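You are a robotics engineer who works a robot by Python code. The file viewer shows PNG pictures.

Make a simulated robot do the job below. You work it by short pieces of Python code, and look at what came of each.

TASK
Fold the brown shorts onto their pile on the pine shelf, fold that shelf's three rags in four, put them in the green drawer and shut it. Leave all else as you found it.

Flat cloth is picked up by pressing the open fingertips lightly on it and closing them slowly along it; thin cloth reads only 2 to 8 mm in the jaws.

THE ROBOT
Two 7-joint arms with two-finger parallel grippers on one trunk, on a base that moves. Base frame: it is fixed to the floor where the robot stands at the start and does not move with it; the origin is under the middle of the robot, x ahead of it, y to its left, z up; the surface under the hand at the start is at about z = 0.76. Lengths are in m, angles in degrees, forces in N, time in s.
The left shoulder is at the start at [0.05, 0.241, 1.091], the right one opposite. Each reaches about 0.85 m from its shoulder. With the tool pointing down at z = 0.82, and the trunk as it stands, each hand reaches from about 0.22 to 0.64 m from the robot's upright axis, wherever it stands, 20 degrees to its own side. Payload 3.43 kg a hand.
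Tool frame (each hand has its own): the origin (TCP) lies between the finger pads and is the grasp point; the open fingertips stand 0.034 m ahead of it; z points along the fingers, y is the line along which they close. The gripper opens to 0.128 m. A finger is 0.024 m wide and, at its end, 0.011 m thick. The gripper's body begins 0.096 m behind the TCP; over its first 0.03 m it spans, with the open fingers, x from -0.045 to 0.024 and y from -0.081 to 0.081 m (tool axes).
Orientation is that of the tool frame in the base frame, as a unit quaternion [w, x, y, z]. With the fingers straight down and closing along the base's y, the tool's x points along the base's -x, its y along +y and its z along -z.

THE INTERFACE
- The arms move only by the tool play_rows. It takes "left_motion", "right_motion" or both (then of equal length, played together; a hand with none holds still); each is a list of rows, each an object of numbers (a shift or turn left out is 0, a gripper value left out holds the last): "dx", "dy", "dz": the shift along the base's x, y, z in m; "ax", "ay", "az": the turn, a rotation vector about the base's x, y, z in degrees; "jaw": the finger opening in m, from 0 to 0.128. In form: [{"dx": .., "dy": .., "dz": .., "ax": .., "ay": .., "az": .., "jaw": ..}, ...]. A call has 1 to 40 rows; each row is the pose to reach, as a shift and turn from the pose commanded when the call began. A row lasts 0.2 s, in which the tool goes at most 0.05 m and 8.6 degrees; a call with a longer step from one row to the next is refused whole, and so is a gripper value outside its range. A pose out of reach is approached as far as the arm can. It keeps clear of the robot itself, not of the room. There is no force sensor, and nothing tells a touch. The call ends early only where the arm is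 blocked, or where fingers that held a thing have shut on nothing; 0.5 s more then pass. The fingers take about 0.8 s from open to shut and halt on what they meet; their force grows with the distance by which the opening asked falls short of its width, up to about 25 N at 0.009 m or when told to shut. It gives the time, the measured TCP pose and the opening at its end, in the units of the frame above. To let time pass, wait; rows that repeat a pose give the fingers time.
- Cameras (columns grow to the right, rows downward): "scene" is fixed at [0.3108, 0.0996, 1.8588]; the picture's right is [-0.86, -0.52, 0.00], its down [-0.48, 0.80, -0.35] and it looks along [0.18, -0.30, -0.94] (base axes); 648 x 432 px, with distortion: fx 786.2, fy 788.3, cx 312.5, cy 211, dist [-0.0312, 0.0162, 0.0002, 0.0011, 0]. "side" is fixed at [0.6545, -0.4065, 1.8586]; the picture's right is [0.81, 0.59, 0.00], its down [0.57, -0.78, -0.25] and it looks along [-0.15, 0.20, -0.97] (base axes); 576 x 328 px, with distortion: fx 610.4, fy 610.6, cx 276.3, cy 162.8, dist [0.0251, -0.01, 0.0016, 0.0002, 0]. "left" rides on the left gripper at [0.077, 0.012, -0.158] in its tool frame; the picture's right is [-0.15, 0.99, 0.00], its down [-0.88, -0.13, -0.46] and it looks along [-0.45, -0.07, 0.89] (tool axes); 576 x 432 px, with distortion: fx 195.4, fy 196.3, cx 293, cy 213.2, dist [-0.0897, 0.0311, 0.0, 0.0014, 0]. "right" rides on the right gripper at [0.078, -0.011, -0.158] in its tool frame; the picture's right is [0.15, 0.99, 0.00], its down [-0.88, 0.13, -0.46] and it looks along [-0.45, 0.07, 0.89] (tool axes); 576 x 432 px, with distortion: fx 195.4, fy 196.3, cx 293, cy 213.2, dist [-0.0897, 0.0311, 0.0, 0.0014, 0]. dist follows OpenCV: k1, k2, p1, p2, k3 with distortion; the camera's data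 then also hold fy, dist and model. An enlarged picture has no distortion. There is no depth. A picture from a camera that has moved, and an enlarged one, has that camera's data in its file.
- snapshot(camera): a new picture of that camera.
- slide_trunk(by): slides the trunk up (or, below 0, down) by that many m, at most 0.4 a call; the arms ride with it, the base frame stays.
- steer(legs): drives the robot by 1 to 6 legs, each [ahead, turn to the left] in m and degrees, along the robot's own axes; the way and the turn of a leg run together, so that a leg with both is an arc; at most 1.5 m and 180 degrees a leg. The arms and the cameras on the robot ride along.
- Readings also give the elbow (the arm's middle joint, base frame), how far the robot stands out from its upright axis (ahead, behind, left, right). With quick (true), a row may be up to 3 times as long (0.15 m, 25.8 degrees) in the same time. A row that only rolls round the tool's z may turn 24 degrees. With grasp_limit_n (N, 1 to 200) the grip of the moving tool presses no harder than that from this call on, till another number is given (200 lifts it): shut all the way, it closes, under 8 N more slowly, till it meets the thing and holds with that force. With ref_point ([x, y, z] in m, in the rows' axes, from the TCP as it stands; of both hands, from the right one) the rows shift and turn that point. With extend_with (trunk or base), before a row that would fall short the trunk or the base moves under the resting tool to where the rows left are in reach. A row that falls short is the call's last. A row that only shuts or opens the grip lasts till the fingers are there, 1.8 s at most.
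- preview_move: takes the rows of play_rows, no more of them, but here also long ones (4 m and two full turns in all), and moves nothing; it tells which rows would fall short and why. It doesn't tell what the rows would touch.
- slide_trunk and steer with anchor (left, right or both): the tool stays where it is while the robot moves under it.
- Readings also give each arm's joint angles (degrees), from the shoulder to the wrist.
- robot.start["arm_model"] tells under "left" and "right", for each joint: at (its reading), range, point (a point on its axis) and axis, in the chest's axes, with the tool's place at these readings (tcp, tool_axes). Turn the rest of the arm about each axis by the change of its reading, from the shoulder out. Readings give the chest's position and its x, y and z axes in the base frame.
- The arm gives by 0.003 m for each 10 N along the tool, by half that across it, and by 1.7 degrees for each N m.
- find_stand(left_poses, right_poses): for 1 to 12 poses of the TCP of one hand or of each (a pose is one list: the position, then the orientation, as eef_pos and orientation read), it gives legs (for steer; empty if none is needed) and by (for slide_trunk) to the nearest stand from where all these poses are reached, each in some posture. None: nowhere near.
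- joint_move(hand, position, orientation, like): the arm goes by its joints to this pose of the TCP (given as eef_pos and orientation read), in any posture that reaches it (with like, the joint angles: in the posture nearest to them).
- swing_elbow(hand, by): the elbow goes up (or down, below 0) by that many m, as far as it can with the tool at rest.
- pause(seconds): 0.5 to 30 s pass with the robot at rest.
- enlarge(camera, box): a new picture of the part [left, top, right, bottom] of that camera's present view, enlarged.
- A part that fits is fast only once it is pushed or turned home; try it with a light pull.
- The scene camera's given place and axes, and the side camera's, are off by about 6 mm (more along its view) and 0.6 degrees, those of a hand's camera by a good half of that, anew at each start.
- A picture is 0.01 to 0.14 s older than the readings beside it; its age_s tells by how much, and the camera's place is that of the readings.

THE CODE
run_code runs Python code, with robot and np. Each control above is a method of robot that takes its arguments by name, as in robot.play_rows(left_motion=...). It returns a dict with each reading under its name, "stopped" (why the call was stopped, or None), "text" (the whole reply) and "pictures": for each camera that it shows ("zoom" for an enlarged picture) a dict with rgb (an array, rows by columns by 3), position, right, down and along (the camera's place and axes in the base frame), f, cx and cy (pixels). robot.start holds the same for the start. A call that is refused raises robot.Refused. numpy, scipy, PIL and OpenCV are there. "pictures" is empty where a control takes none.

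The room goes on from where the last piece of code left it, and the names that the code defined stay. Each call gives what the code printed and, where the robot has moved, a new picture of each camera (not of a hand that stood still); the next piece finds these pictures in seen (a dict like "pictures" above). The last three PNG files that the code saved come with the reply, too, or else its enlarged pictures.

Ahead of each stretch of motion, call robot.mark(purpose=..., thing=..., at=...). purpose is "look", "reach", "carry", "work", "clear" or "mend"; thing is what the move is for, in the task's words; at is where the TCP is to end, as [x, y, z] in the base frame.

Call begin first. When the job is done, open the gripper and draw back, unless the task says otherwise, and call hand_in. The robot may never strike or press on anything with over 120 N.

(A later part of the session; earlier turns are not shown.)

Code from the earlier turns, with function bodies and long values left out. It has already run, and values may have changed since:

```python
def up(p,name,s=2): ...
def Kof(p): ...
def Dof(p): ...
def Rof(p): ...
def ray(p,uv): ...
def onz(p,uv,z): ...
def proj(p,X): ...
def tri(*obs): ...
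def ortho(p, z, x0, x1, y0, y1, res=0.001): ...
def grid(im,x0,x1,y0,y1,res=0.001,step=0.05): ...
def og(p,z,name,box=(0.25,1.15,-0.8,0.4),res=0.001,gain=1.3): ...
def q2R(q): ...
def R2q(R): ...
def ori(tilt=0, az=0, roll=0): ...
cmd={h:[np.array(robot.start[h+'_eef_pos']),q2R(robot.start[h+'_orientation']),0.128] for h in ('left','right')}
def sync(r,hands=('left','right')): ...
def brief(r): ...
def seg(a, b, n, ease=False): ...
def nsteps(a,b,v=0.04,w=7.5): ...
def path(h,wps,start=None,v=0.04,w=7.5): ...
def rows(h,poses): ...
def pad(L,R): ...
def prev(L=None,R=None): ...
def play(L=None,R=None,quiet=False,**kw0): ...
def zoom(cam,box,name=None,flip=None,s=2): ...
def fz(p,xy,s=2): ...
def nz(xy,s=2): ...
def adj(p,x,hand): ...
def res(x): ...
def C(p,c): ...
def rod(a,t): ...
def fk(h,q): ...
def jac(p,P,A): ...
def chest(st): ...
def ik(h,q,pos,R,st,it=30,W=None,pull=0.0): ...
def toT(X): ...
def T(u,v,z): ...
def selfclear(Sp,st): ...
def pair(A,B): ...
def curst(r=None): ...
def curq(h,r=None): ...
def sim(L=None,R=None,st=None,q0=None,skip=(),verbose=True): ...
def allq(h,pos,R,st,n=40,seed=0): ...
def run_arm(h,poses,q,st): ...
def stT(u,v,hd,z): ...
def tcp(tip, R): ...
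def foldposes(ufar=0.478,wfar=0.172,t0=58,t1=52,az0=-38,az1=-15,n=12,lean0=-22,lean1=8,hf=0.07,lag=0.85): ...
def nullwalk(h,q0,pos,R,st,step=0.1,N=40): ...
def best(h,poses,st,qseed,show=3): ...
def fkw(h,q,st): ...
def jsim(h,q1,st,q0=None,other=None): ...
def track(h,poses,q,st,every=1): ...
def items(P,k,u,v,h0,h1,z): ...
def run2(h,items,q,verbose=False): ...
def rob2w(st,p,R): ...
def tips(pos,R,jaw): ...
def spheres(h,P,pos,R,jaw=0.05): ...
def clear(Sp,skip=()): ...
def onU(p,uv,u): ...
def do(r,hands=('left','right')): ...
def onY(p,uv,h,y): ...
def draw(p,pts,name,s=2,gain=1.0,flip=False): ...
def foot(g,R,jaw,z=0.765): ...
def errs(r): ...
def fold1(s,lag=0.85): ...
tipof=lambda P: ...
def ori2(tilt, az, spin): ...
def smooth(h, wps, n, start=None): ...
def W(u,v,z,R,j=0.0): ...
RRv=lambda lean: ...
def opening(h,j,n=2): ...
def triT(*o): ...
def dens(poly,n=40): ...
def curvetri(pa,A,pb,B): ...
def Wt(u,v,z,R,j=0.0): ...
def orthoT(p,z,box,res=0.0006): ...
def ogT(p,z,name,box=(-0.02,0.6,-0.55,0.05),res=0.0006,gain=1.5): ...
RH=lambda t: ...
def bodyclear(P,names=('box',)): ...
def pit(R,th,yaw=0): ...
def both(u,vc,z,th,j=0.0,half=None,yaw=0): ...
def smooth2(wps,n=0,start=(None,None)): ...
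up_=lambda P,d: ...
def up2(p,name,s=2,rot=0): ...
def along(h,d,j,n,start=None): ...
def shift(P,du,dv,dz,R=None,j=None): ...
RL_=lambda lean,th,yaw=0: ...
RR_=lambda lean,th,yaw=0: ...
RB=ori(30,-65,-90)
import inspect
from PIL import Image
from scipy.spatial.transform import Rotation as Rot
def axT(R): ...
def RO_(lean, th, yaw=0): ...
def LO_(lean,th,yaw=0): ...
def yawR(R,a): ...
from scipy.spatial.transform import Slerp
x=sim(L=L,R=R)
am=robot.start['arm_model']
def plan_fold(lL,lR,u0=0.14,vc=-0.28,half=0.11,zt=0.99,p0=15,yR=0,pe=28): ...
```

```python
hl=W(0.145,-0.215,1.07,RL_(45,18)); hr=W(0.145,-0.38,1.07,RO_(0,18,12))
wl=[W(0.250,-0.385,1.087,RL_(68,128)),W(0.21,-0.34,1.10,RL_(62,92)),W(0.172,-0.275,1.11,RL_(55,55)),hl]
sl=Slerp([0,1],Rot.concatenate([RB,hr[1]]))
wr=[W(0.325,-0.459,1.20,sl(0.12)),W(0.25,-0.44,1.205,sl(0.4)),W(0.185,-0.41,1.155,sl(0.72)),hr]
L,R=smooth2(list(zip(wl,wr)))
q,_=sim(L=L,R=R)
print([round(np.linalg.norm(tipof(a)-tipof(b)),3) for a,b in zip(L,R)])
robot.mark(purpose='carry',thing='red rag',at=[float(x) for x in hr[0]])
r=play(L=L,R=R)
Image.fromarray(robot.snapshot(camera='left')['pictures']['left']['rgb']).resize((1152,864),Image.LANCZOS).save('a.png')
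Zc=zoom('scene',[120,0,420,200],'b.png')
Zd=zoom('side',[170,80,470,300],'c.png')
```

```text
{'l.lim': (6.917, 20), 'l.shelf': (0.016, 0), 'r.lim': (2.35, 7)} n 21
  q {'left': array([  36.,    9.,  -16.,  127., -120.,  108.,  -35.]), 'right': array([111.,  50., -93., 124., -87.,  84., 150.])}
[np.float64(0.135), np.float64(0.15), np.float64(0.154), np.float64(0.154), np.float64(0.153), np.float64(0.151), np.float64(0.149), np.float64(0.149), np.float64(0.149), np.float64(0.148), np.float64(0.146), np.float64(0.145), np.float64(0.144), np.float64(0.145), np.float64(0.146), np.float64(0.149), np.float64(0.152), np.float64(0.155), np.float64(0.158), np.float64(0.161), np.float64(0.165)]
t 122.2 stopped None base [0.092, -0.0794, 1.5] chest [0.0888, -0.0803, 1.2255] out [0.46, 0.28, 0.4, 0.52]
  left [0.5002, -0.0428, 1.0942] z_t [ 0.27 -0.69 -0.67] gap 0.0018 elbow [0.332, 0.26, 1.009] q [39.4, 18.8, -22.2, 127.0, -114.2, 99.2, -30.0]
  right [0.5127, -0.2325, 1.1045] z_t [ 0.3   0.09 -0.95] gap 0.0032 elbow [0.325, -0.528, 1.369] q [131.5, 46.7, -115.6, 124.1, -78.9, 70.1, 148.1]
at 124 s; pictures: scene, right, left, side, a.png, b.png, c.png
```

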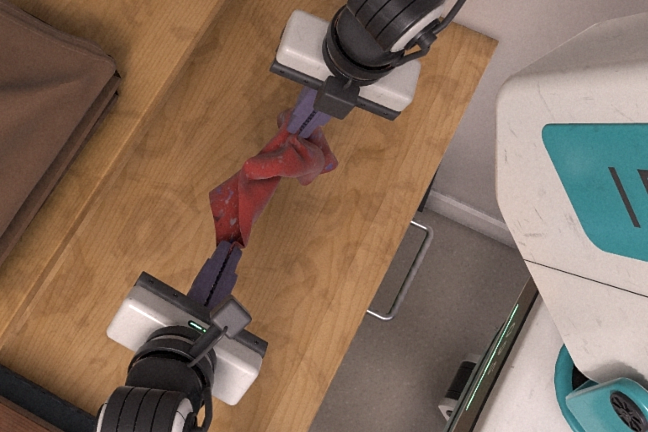

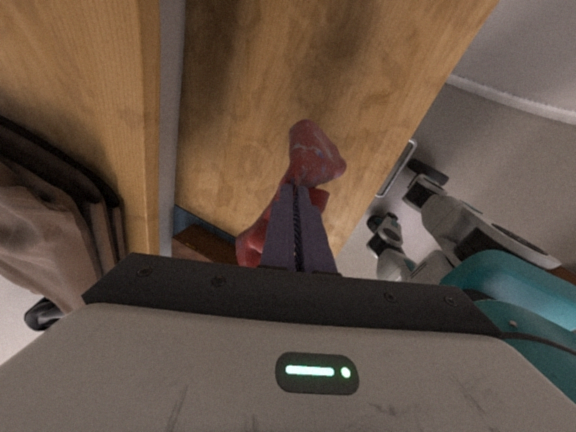

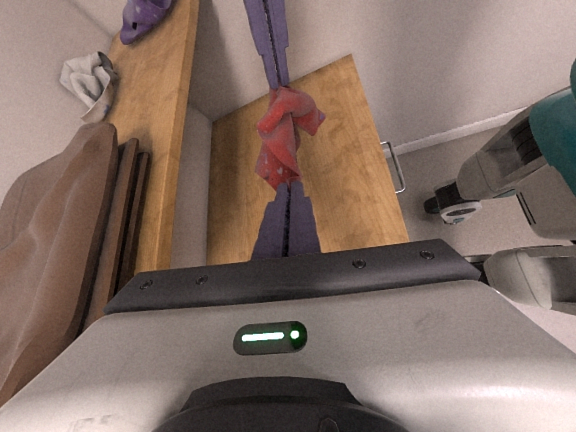

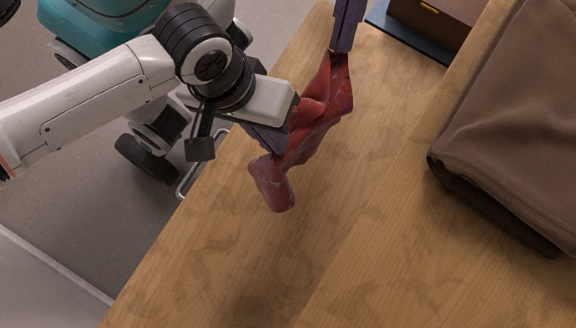

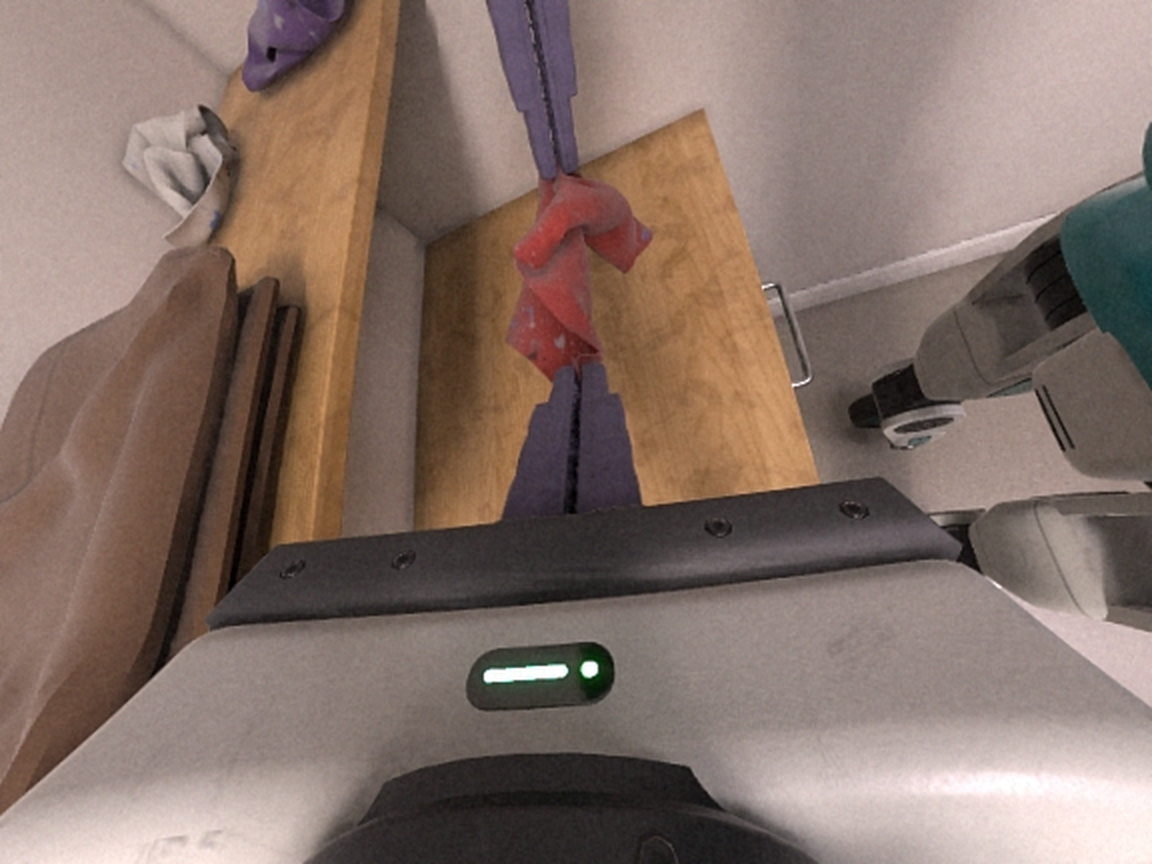

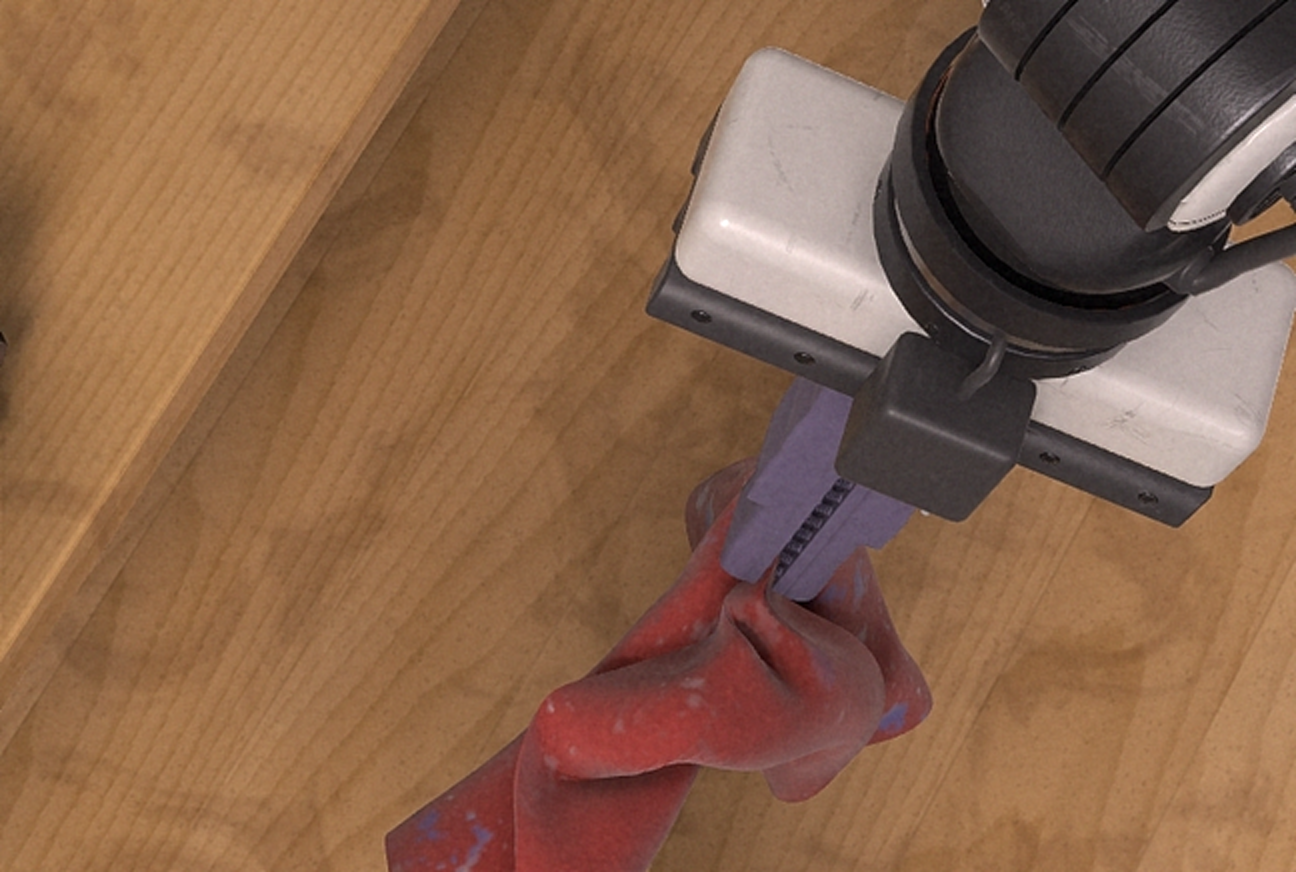

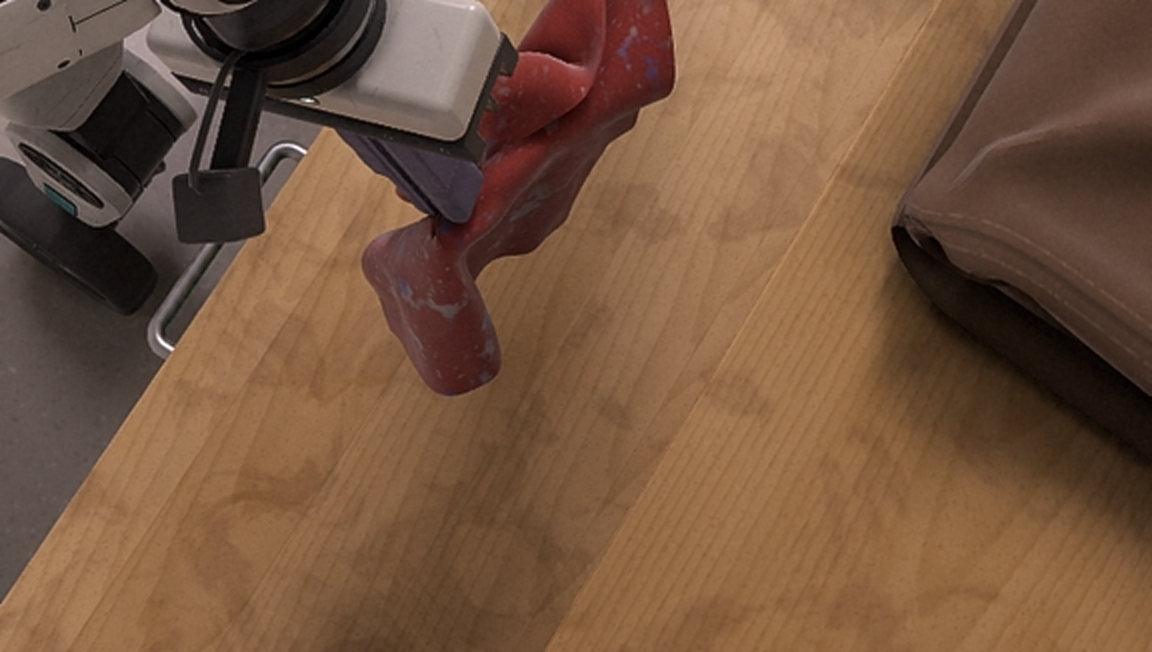

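```python
Za=zoom('left',[230,70,356,200],'a.png',flip=False)
Zb=zoom('right',[220,110,370,275],'b.png',flip=False)
Zc=zoom('scene',[190,90,360,260],'c.png')
```

```text
at 126 s; pictures: a.png, b.png, c.png
```

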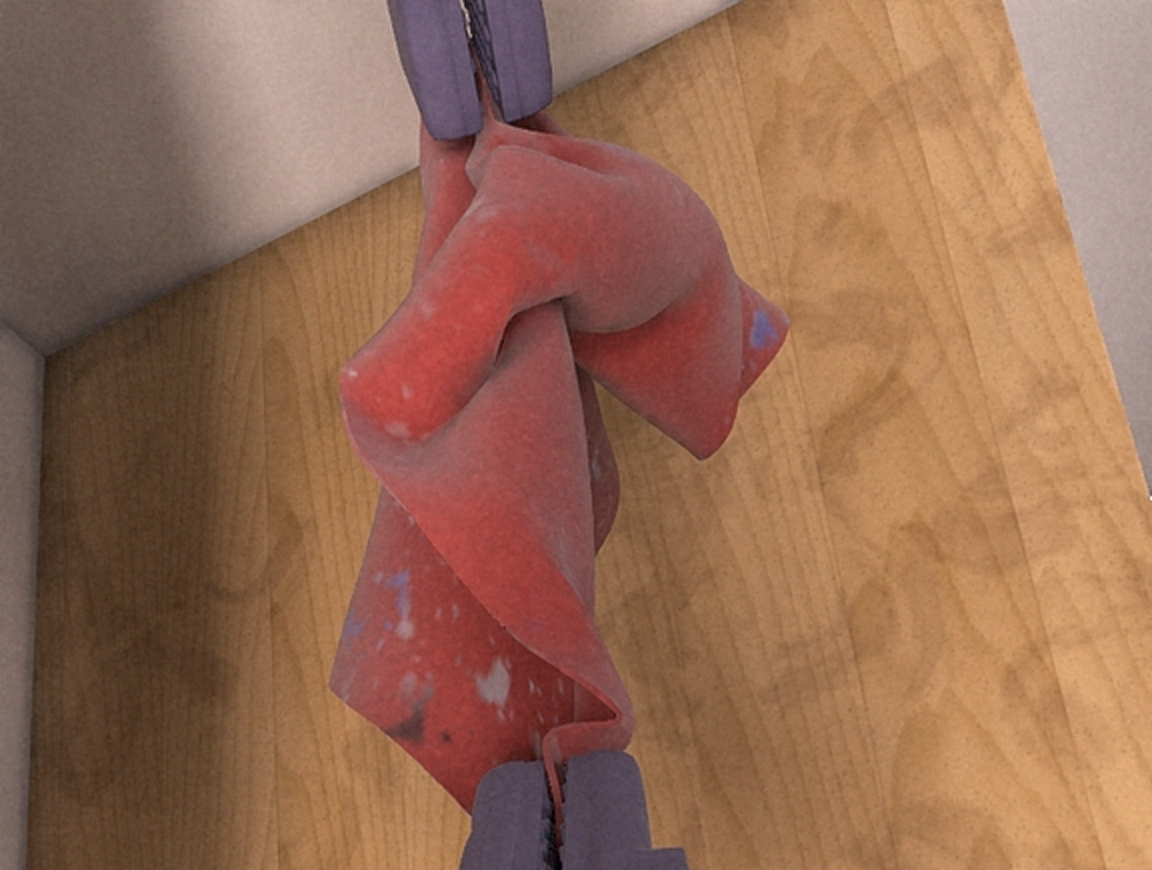

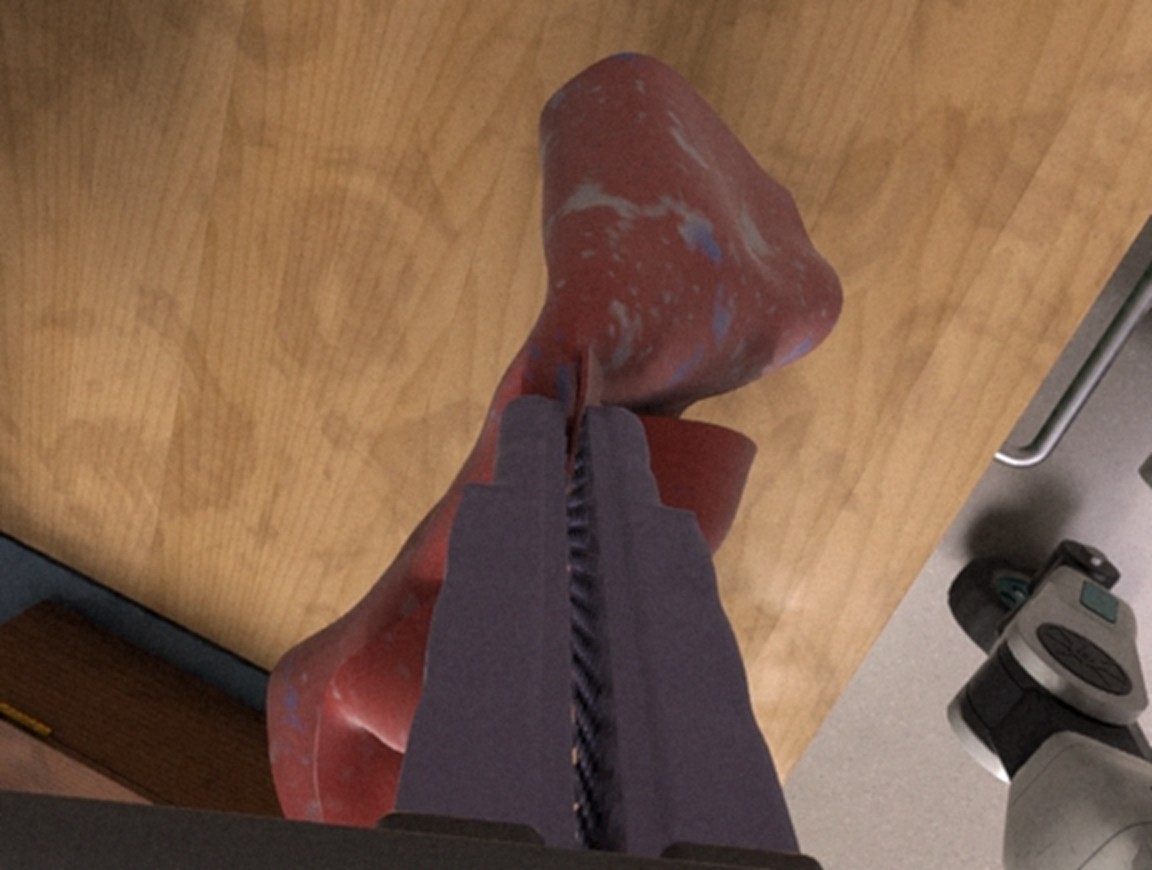

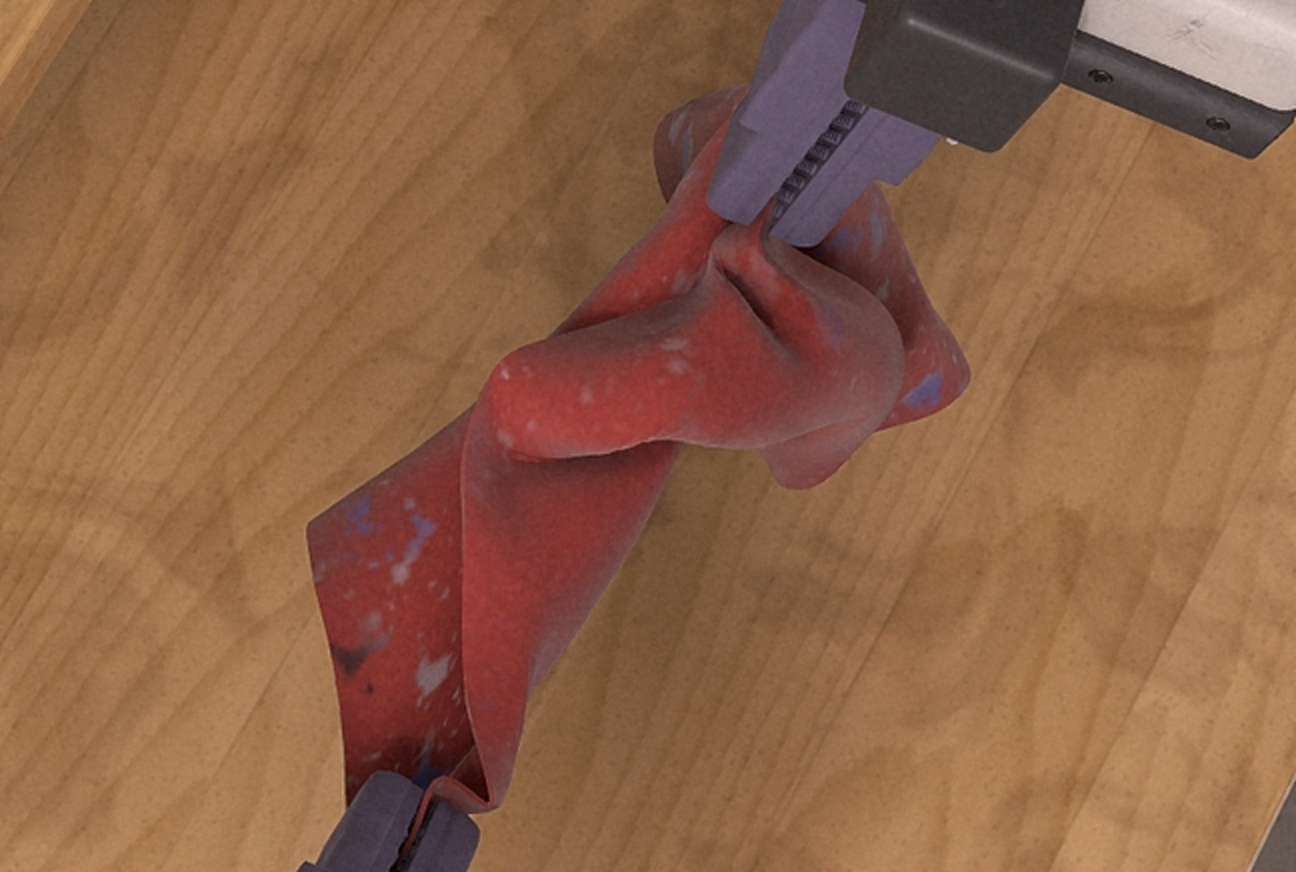

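```python
hl2=W(0.14,-0.24,1.165,RL_(45,14))
for nm,Rr in [('RO',RO_(65,20)),('RR',RR_(65,20)),('RRy',RR_(70,0,-35)),('ROy',RO_(70,0,-35))]:
    pr=W(0.11,-0.40,0.95,Rr,0.06)
    mid=W(0.125,-0.43,1.04,Slerp([0,1],Rot.concatenate([cmd['right'][1],Rr]))(0.5),0.06)
    if nm.startswith('RR'):
        mid=W(0.125,-0.43,1.04,ori(30,40,-90),0.06)
    R=smooth('right',[mid,pr],0); L=smooth('left',[hl2],len(R))
    print(nm,axT(Rr).tolist(),axT(mid[1]).tolist())
    q,_=sim(L=L,R=R)
```

```text
RO [[0.31, -0.42, -0.85], [-0.94, -0.0, -0.34], [0.14, 0.91, -0.4]] [[0.28, -0.82, -0.5], [-0.93, -0.1, -0.35], [0.24, 0.56, -0.79]]
{'l.lim': (6.411, 9), 'r.wallR': (-0.023, 6)} n 10
  q {'left': array([  58.,   11.,  -22.,  119., -107.,  109.,  -17.]), 'right': array([  92.,   76., -125.,  104.,  -12.,   48.,   46.])}
RR [[-0.31, 0.42, 0.85], [0.94, -0.0, 0.34], [0.14, 0.91, -0.4]] [[-0.58, 0.81, -0.0], [0.7, 0.51, 0.5], [0.41, 0.29, -0.87]]
{'l.lim': (6.425, 34), 'r.step': (-44.785, 31), 'r.err': (-0.41, 23), 'r.lim': (1.146, 21), 'r.wallR': (-0.053, 16)} n 35
  q {'left': array([  58.,   11.,  -22.,  119., -107.,  109.,  -17.]), 'right': array([  72.,   63., -122.,  125.,   37.,    9.,  168.])}
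RRy [[0.2, 0.28, 0.94], [0.82, -0.57, 0.0], [0.54, 0.77, -0.34]] [[-0.58, 0.81, -0.0], [0.7, 0.51, 0.5], [0.41, 0.29, -0.87]]
{'l.lim': (6.426, 39), 'r.step': (-45.989, 38), 'r.err': (-0.418, 26), 'r.lim': (1.146, 20), 'r.table': (0.043, 37), 'r.wallR': (-0.053, 16)} n 40
  q {'left': array([  58.,   11.,  -22.,  119., -107.,  109.,  -17.]), 'right': array([  85.,   81., -132.,  130.,   69.,   14.,  167.])}
ROy [[-0.2, -0.28, -0.94], [-0.82, 0.57, -0.0], [0.54, 0.77, -0.34]] [[-0.04, -0.81, -0.59], [-0.93, 0.25, -0.28], [0.37, 0.53, -0.76]]
{'l.lim': (6.416, 12), 'r.step': (-42.332, 12), 'r.lim': (4.814, 12), 'r.wallR': (-0.025, 6)} n 13
  q {'left': array([  58.,   11.,  -22.,  119., -107.,  109.,  -17.]), 'right': array([ 101.,   90., -142.,  124.,   13.,   19.,   44.])}
at 126 s; pictures: none, as the robot has not moved
```

```python
pr=W(0.14,-0.43,1.075,RO_(15,18,12),0.05)
r0=cmd['right']
R=[(r0[0],r0[1],0.03),(r0[0],r0[1],0.05)]+smooth('right',[pr],5,start=(r0[0],r0[1],0.05))
hl2=W(0.14,-0.225,1.165,RL_(45,14))
L=[tuple(cmd['left'])]*2+smooth('left',[hl2],5)
q,_=sim(L=L,R=R)
robot.mark(purpose='mend',thing='red rag',at=[float(x) for x in hl2[0]])
r=play(L=L,R=R)
robot.pause(seconds=1.0)
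for c in ['left','right','scene','side']:
    seen[c]=robot.snapshot(camera=c)['pictures'][c]
Zc=zoom('scene',[140,110,380,340],'b.png')
Zd=zoom('side',[230,0,430,200],'c.png')
Za=zoom('left',[210,120,370,290],'a.png',flip=False)
```

```text
{'l.lim': (5.752, 6), 'r.wallR': (0.003, 6)} n 7
  q {'left': array([  58.,   12.,  -20.,  120., -105.,  109.,  -18.]), 'right': array([ 129.,   67., -115.,  121.,  -70.,   69.,  123.])}
t 128.4 stopped None base [0.092, -0.0794, 1.5] chest [0.0891, -0.0801, 1.2256] out [0.47, 0.28, 0.43, 0.59]
  left [0.4988, -0.052, 1.1893] z_t [ 0.22 -0.69 -0.69] gap 0.0018 elbow [0.394, 0.288, 1.115] q [63.8, 24.4, -30.3, 119.5, -96.8, 96.1, -14.4]
  right [0.5143, -0.2923, 1.1084] z_t [ 0.21  0.34 -0.92] gap 0.05 elbow [0.264, -0.596, 1.305] q [129.1, 67.2, -115.2, 120.4, -69.4, 69.2, 122.5]
at 131 s; pictures: scene, right, left, side, b.png, c.png, a.png
```

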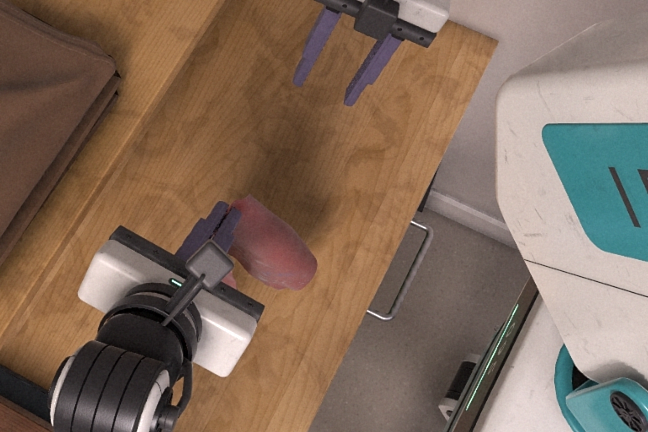

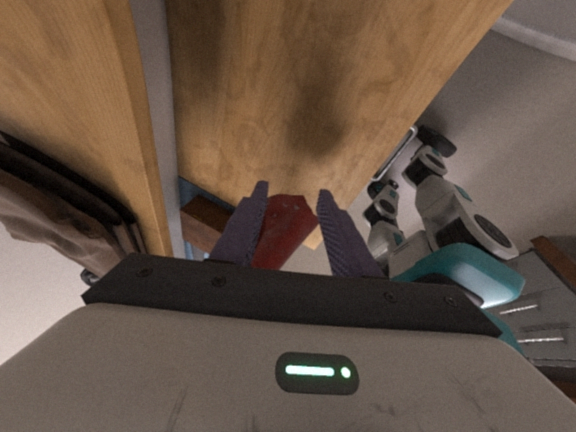

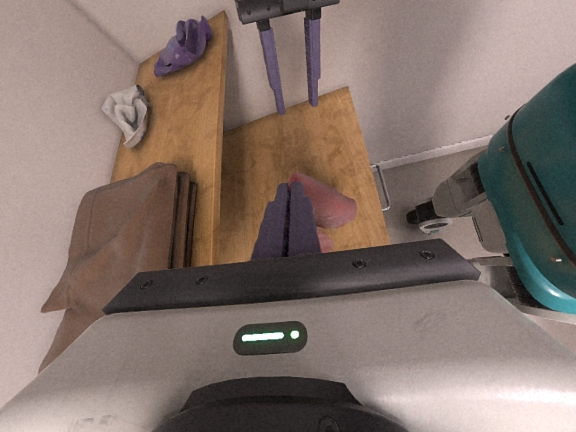

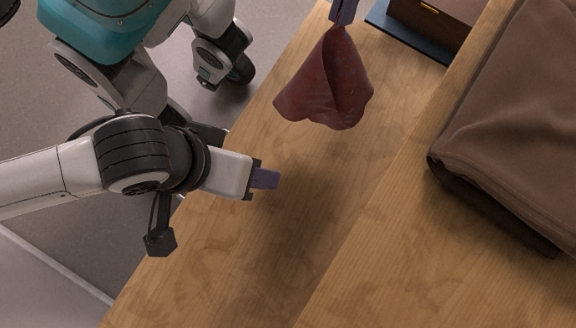

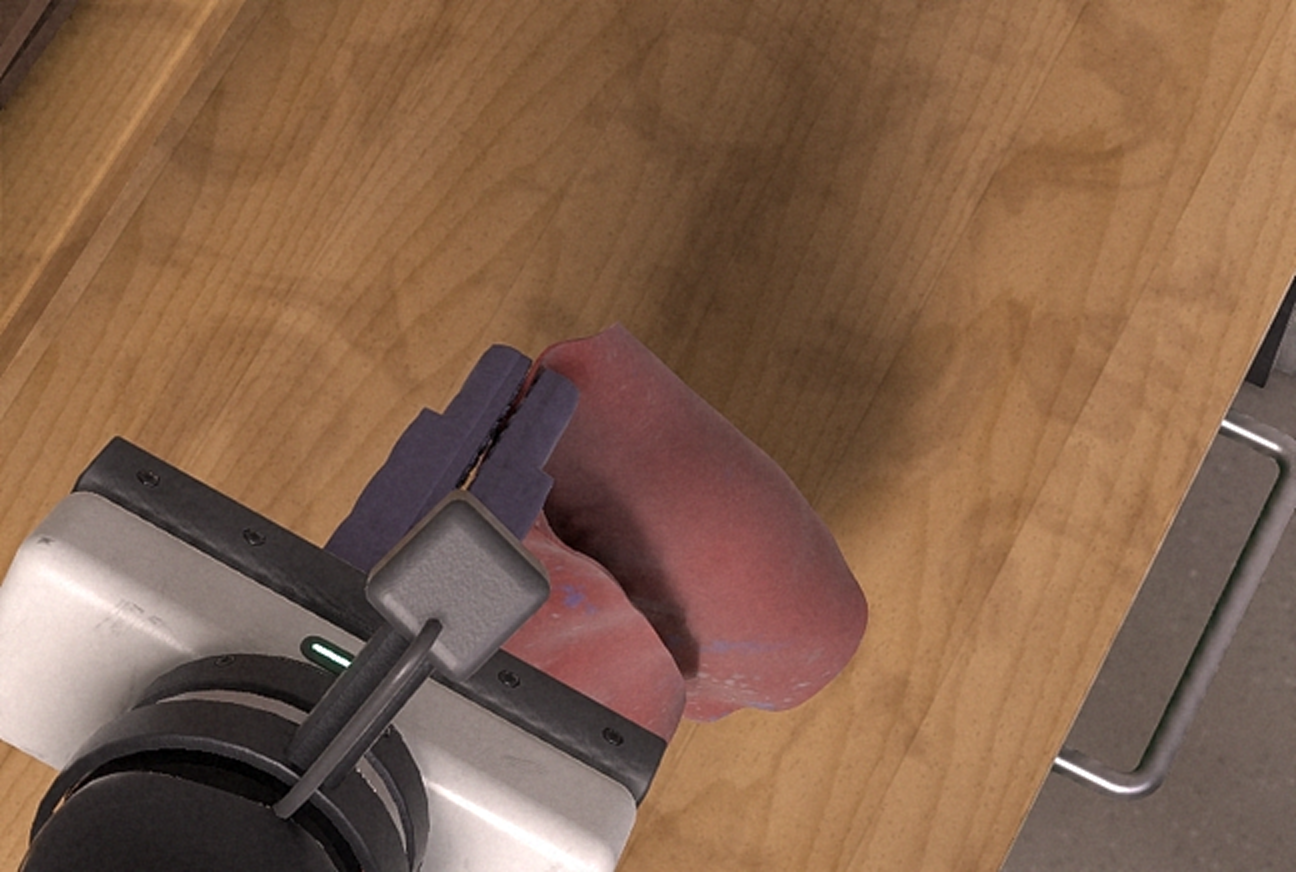

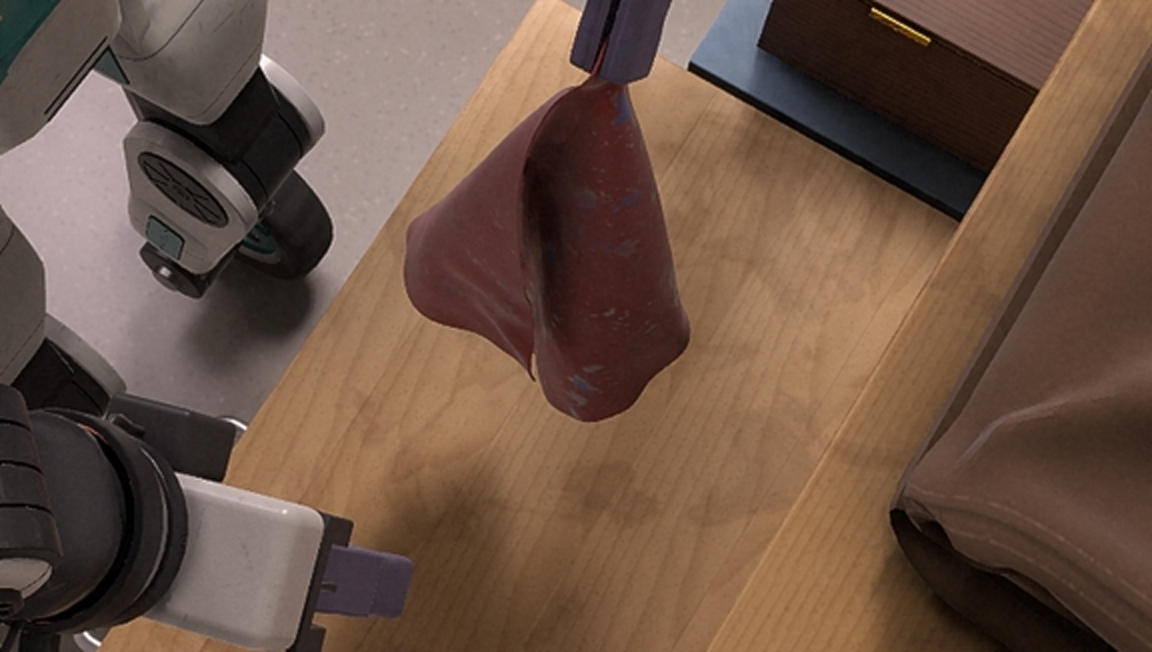

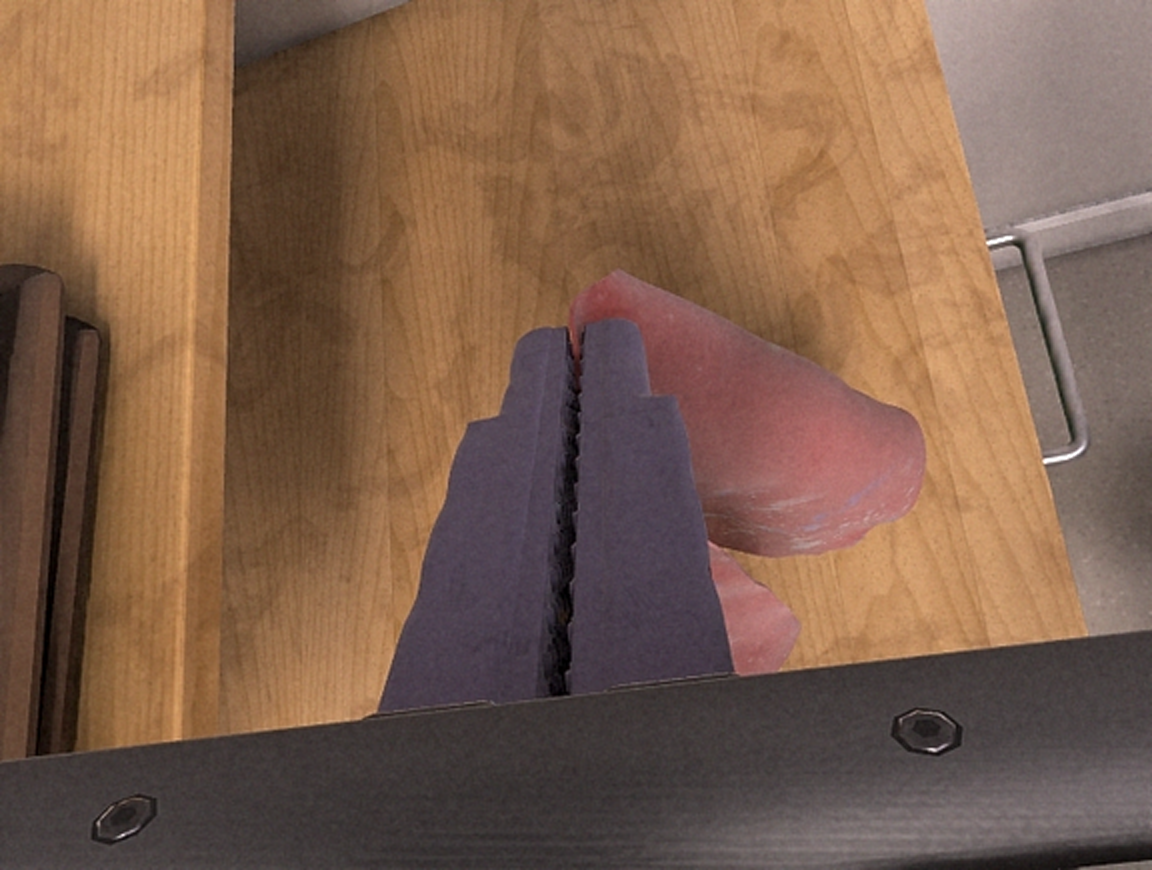

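```python
print(triT((Zd,nz((534,381))),(Zc,nz((622,323))),(Za,nz((616,269)))))
print(triT((Zd,nz((534,381))),(Zc,nz((622,323)))))
print(triT((Zd,nz((534,381))),(Za,nz((616,269)))))
Zb=zoom('right',[235,170,345,280],'a.png',flip=False)
Ze=zoom('side',[270,30,390,140],'b.png')
print(toT(np.array(r['right']['elbow'])) if 'right' in r and isinstance(r['right'],dict) else r.keys())
```

```text
(array([ 0.1615, -0.303 ,  1.0632]), array([0.0046, 0.0106, 0.0106]))
(array([ 0.1643, -0.2981,  1.0448]), array([0.0006, 0.0006]))
(array([ 0.162 , -0.3087,  1.0697]), array([0.0053, 0.0053]))
dict_keys(['stopped', 'text', 't', 'left_eef_pos', 'left_orientation', 'left_finger_gap', 'left_joint angles', 'left_elbow', 'right_eef_pos', 'right_orientation', 'right_finger_gap', 'right_joint angles', 'right_elbow', "left joints allow a turn about the tool's z of", "right joints allow a turn about the tool's z of", 'trunk travel left (down, up)', 'robot x, y, heading', 'stands out', 'chest position', 'chest axes', 'pictures'])
at 135 s; pictures: a.png, b.png
```

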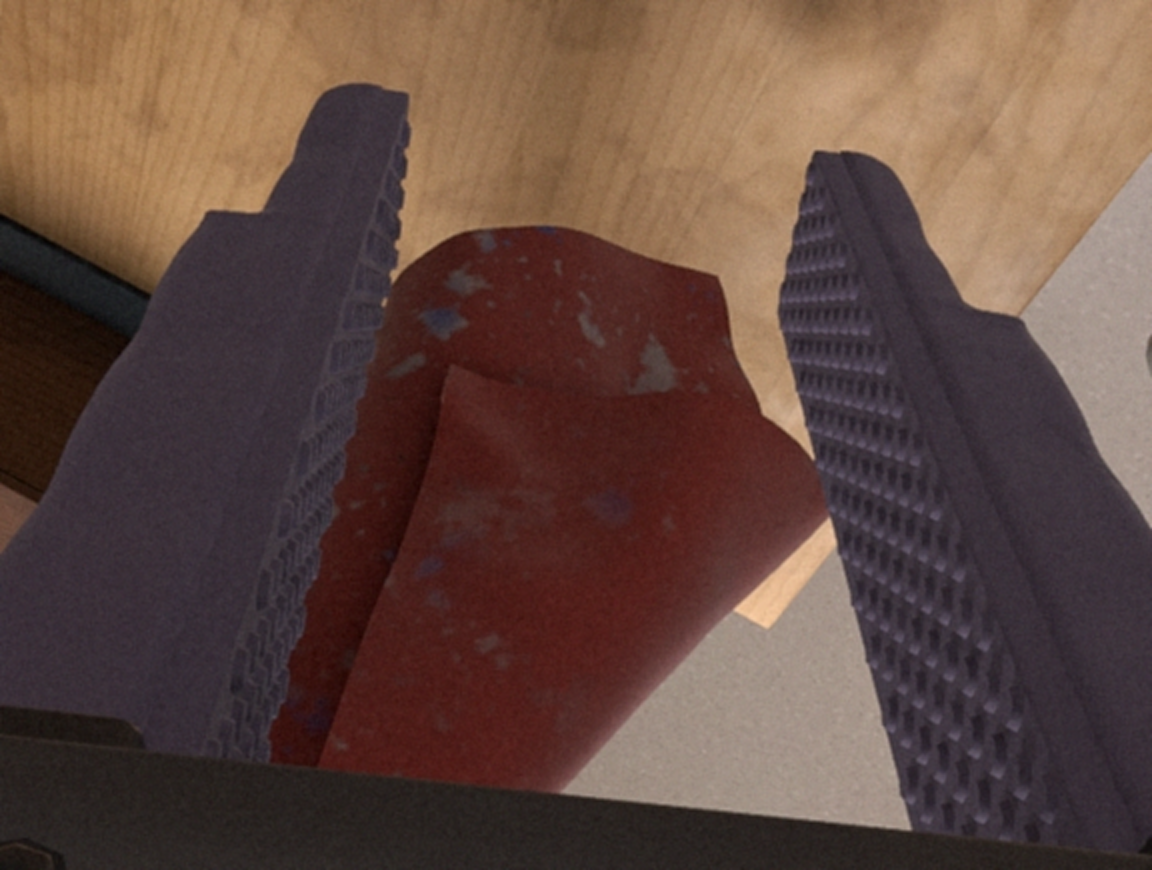

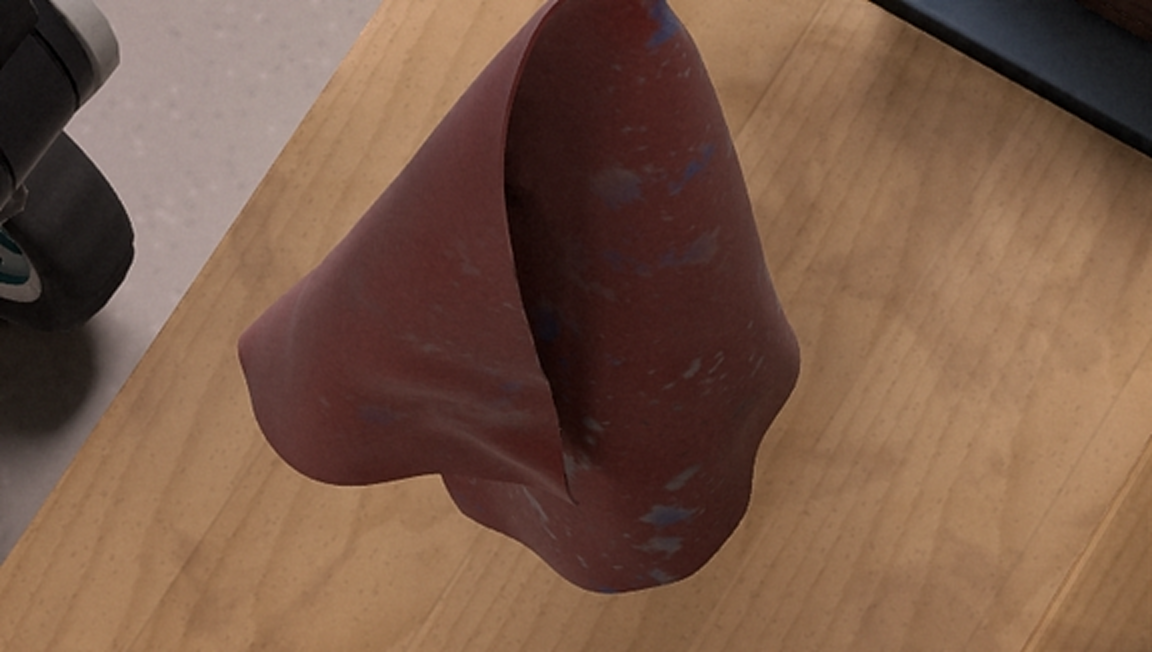

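```python
Zb=zoom('right',[235,170,345,280],'a.png',flip=False)
Ze=zoom('side',[270,30,390,140],'b.png')
Zc=zoom('scene',[180,170,340,310],'c.png')
Za=zoom('left',[260,160,370,270],'d.png',flip=False)
print(triT((Ze,nz((574,502))),(Zb,nz((451,365)))))
```

```text
(array([ 0.1681, -0.2553,  0.9537]), array([0.0005, 0.0005]))
at 138 s; pictures: b.png, c.png, d.png
```

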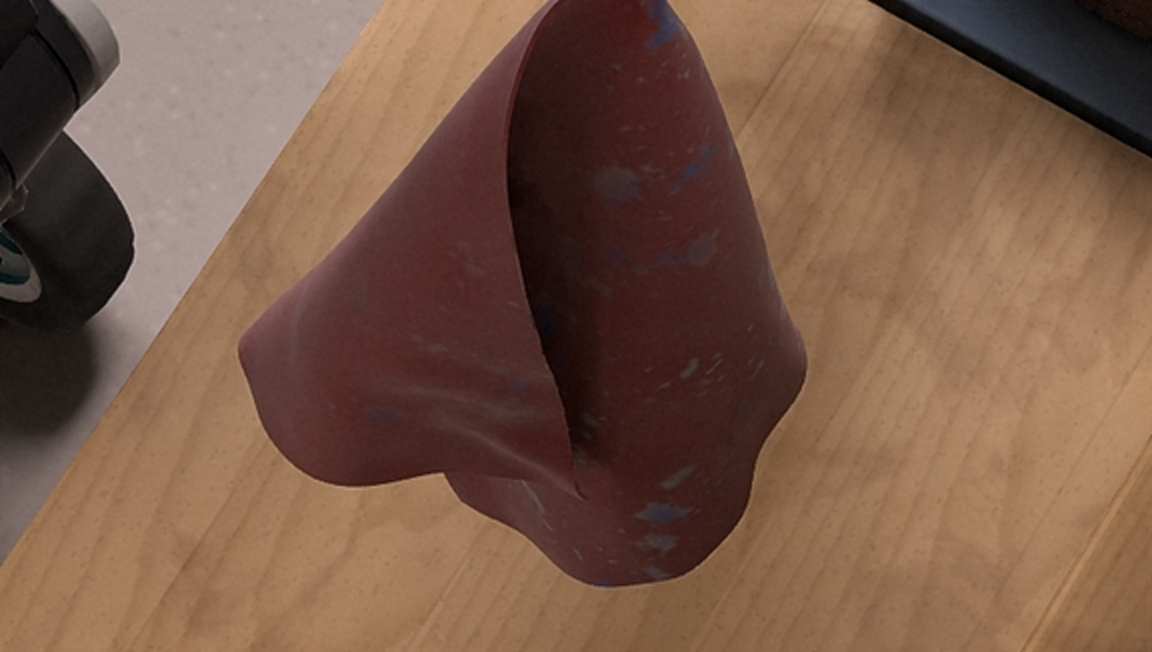

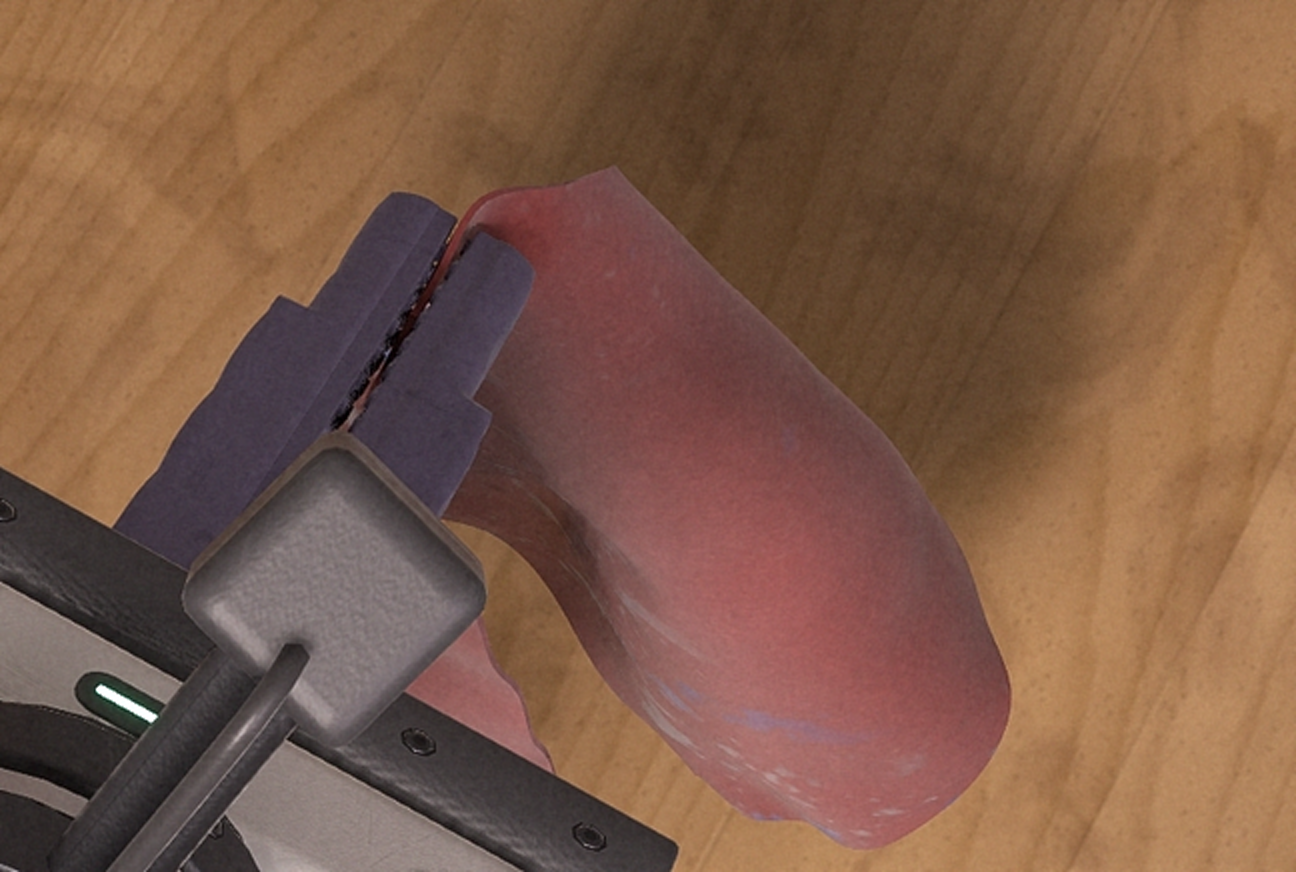

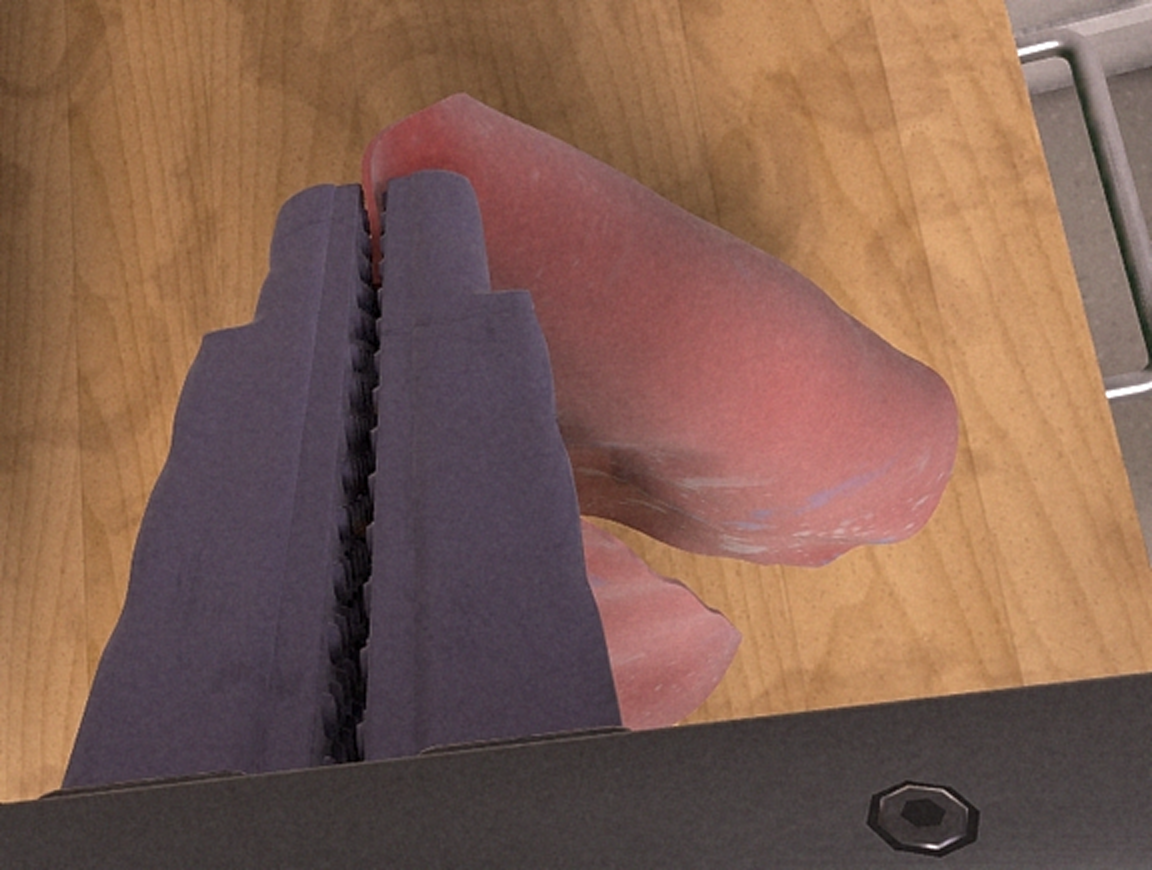

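```python
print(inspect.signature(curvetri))
def ctri(pa,A,pb,B):
    # for each pixel in A find the nearest-ray match on polyline B
    B=np.array(B,float); t=np.linspace(0,len(B)-1,300)
    Bi=np.c_[np.interp(t,range(len(B)),B[:,0]),np.interp(t,range(len(B)),B[:,1])]
    out=[]
    for a in A:
        best=min((triT((pa,nz(a)),(pb,nz(tuple(b)))) for b in Bi),key=lambda x:x[1].max())
        out.append(best); print(a,best[0].round(3),best[1].max().round(4))
    return out
o=ctri(Zb,[(451,365),(520,385),(600,398),(700,393),(790,440)],Ze,[(584,500),(525,480),(442,473),(350,486),(280,450),(250,400),(240,345)])
o=ctri(Zb,[(435,440),(405,540),(360,650),(322,760)],Ze,[(584,500),(574,470),(555,390),(527,300),(510,220),(508,150),(520,60),(550,5)])
```

```text
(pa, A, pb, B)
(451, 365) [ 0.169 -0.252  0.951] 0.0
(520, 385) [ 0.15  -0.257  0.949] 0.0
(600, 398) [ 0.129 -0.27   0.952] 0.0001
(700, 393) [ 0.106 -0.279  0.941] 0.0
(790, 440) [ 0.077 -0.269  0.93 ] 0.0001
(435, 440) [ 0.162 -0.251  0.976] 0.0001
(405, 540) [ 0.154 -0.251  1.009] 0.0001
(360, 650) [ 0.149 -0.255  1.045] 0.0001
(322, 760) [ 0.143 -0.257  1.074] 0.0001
at 138 s; pictures: none, as the robot has not moved
```

```python
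def safe(L=None,R=None,minc=0.015,skip=('table',),**kw):
    q,d=sim(L=L,R=R,**kw)
    bad={k:v for k,v in d.items() if (k.split('.')[-1] not in ('step','err','lim')+tuple(skip)) and v[0]<minc}
    bad.update({k:v for k,v in d.items() if k.endswith('.err') and v[0]<-0.004})
    assert not bad, bad
    return q
for ll,yl in [(30,-70),(20,-85),(35,-60)]:
  for lr,yr in [(75,20),(75,5)]:
    hl3=W(0.11,-0.19,1.135,RL_(ll,0,yl))
    Rr=RO_(lr,0,yr)
    pr=W(0.105,-0.29,0.945,Rr,0.05)
    mid=W(0.125,-0.36,1.01,Slerp([0,1],Rot.concatenate([cmd['right'][1],Rr]))(0.5),0.05)
    L,R=smooth2([(W(0.125,-0.205,1.15,Slerp([0,1],Rot.concatenate([cmd['left'][1],hl3[1]]))(0.5)),mid),(hl3,pr)])
    print(ll,yl,lr,yr)
    q,_=sim(L=L,R=R)
```

```text
30 -70 75 20
{'l.lim': (3.553, 11), 'r.wallR': (0.002, 1)} n 12
  q {'left': array([ 96.,  17., -72.,  75., -57., 111., -86.]), 'right': array([  75.,   47., -107.,   81.,  -13.,   70.,   64.])}
30 -70 75 5
{'l.lim': (3.553, 11), 'r.wallR': (-0.003, 3)} n 12
  q {'left': array([ 96.,  17., -72.,  75., -57., 111., -86.]), 'right': array([  73.,   58., -107.,   96.,  -10.,   52.,   64.])}
20 -85 75 20
{'l.lim': (1.736, 10), 'r.wallR': (0.002, 1)} n 14
  q {'left': array([101.,  13., -75.,  78., -62., 113., -97.]), 'right': array([  75.,   47., -107.,   81.,  -13.,   71.,   64.])}
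20 -85 75 5
{'l.lim': (1.736, 10), 'r.wallR': (-0.003, 3)} n 14
  q {'left': array([101.,  13., -75.,  78., -62., 113., -97.]), 'right': array([  73.,   58., -107.,   96.,  -10.,   52.,   64.])}
35 -60 75 20
{'l.lim': (2.443, 9), 'r.wallR': (0.002, 0)} n 10
  q {'left': array([ 87.,  18., -61.,  77., -61., 113., -74.]), 'right': array([  76.,   47., -108.,   81.,  -13.,   70.,   64.])}
35 -60 75 5
{'l.lim': (2.443, 9), 'r.wallR': (-0.003, 2)} n 10
  q {'left': array([ 87.,  18., -61.,  77., -61., 113., -74.]), 'right': array([  73.,   58., -107.,   96.,  -10.,   52.,   64.])}
at 138 s; pictures: none, as the robot has not moved
```

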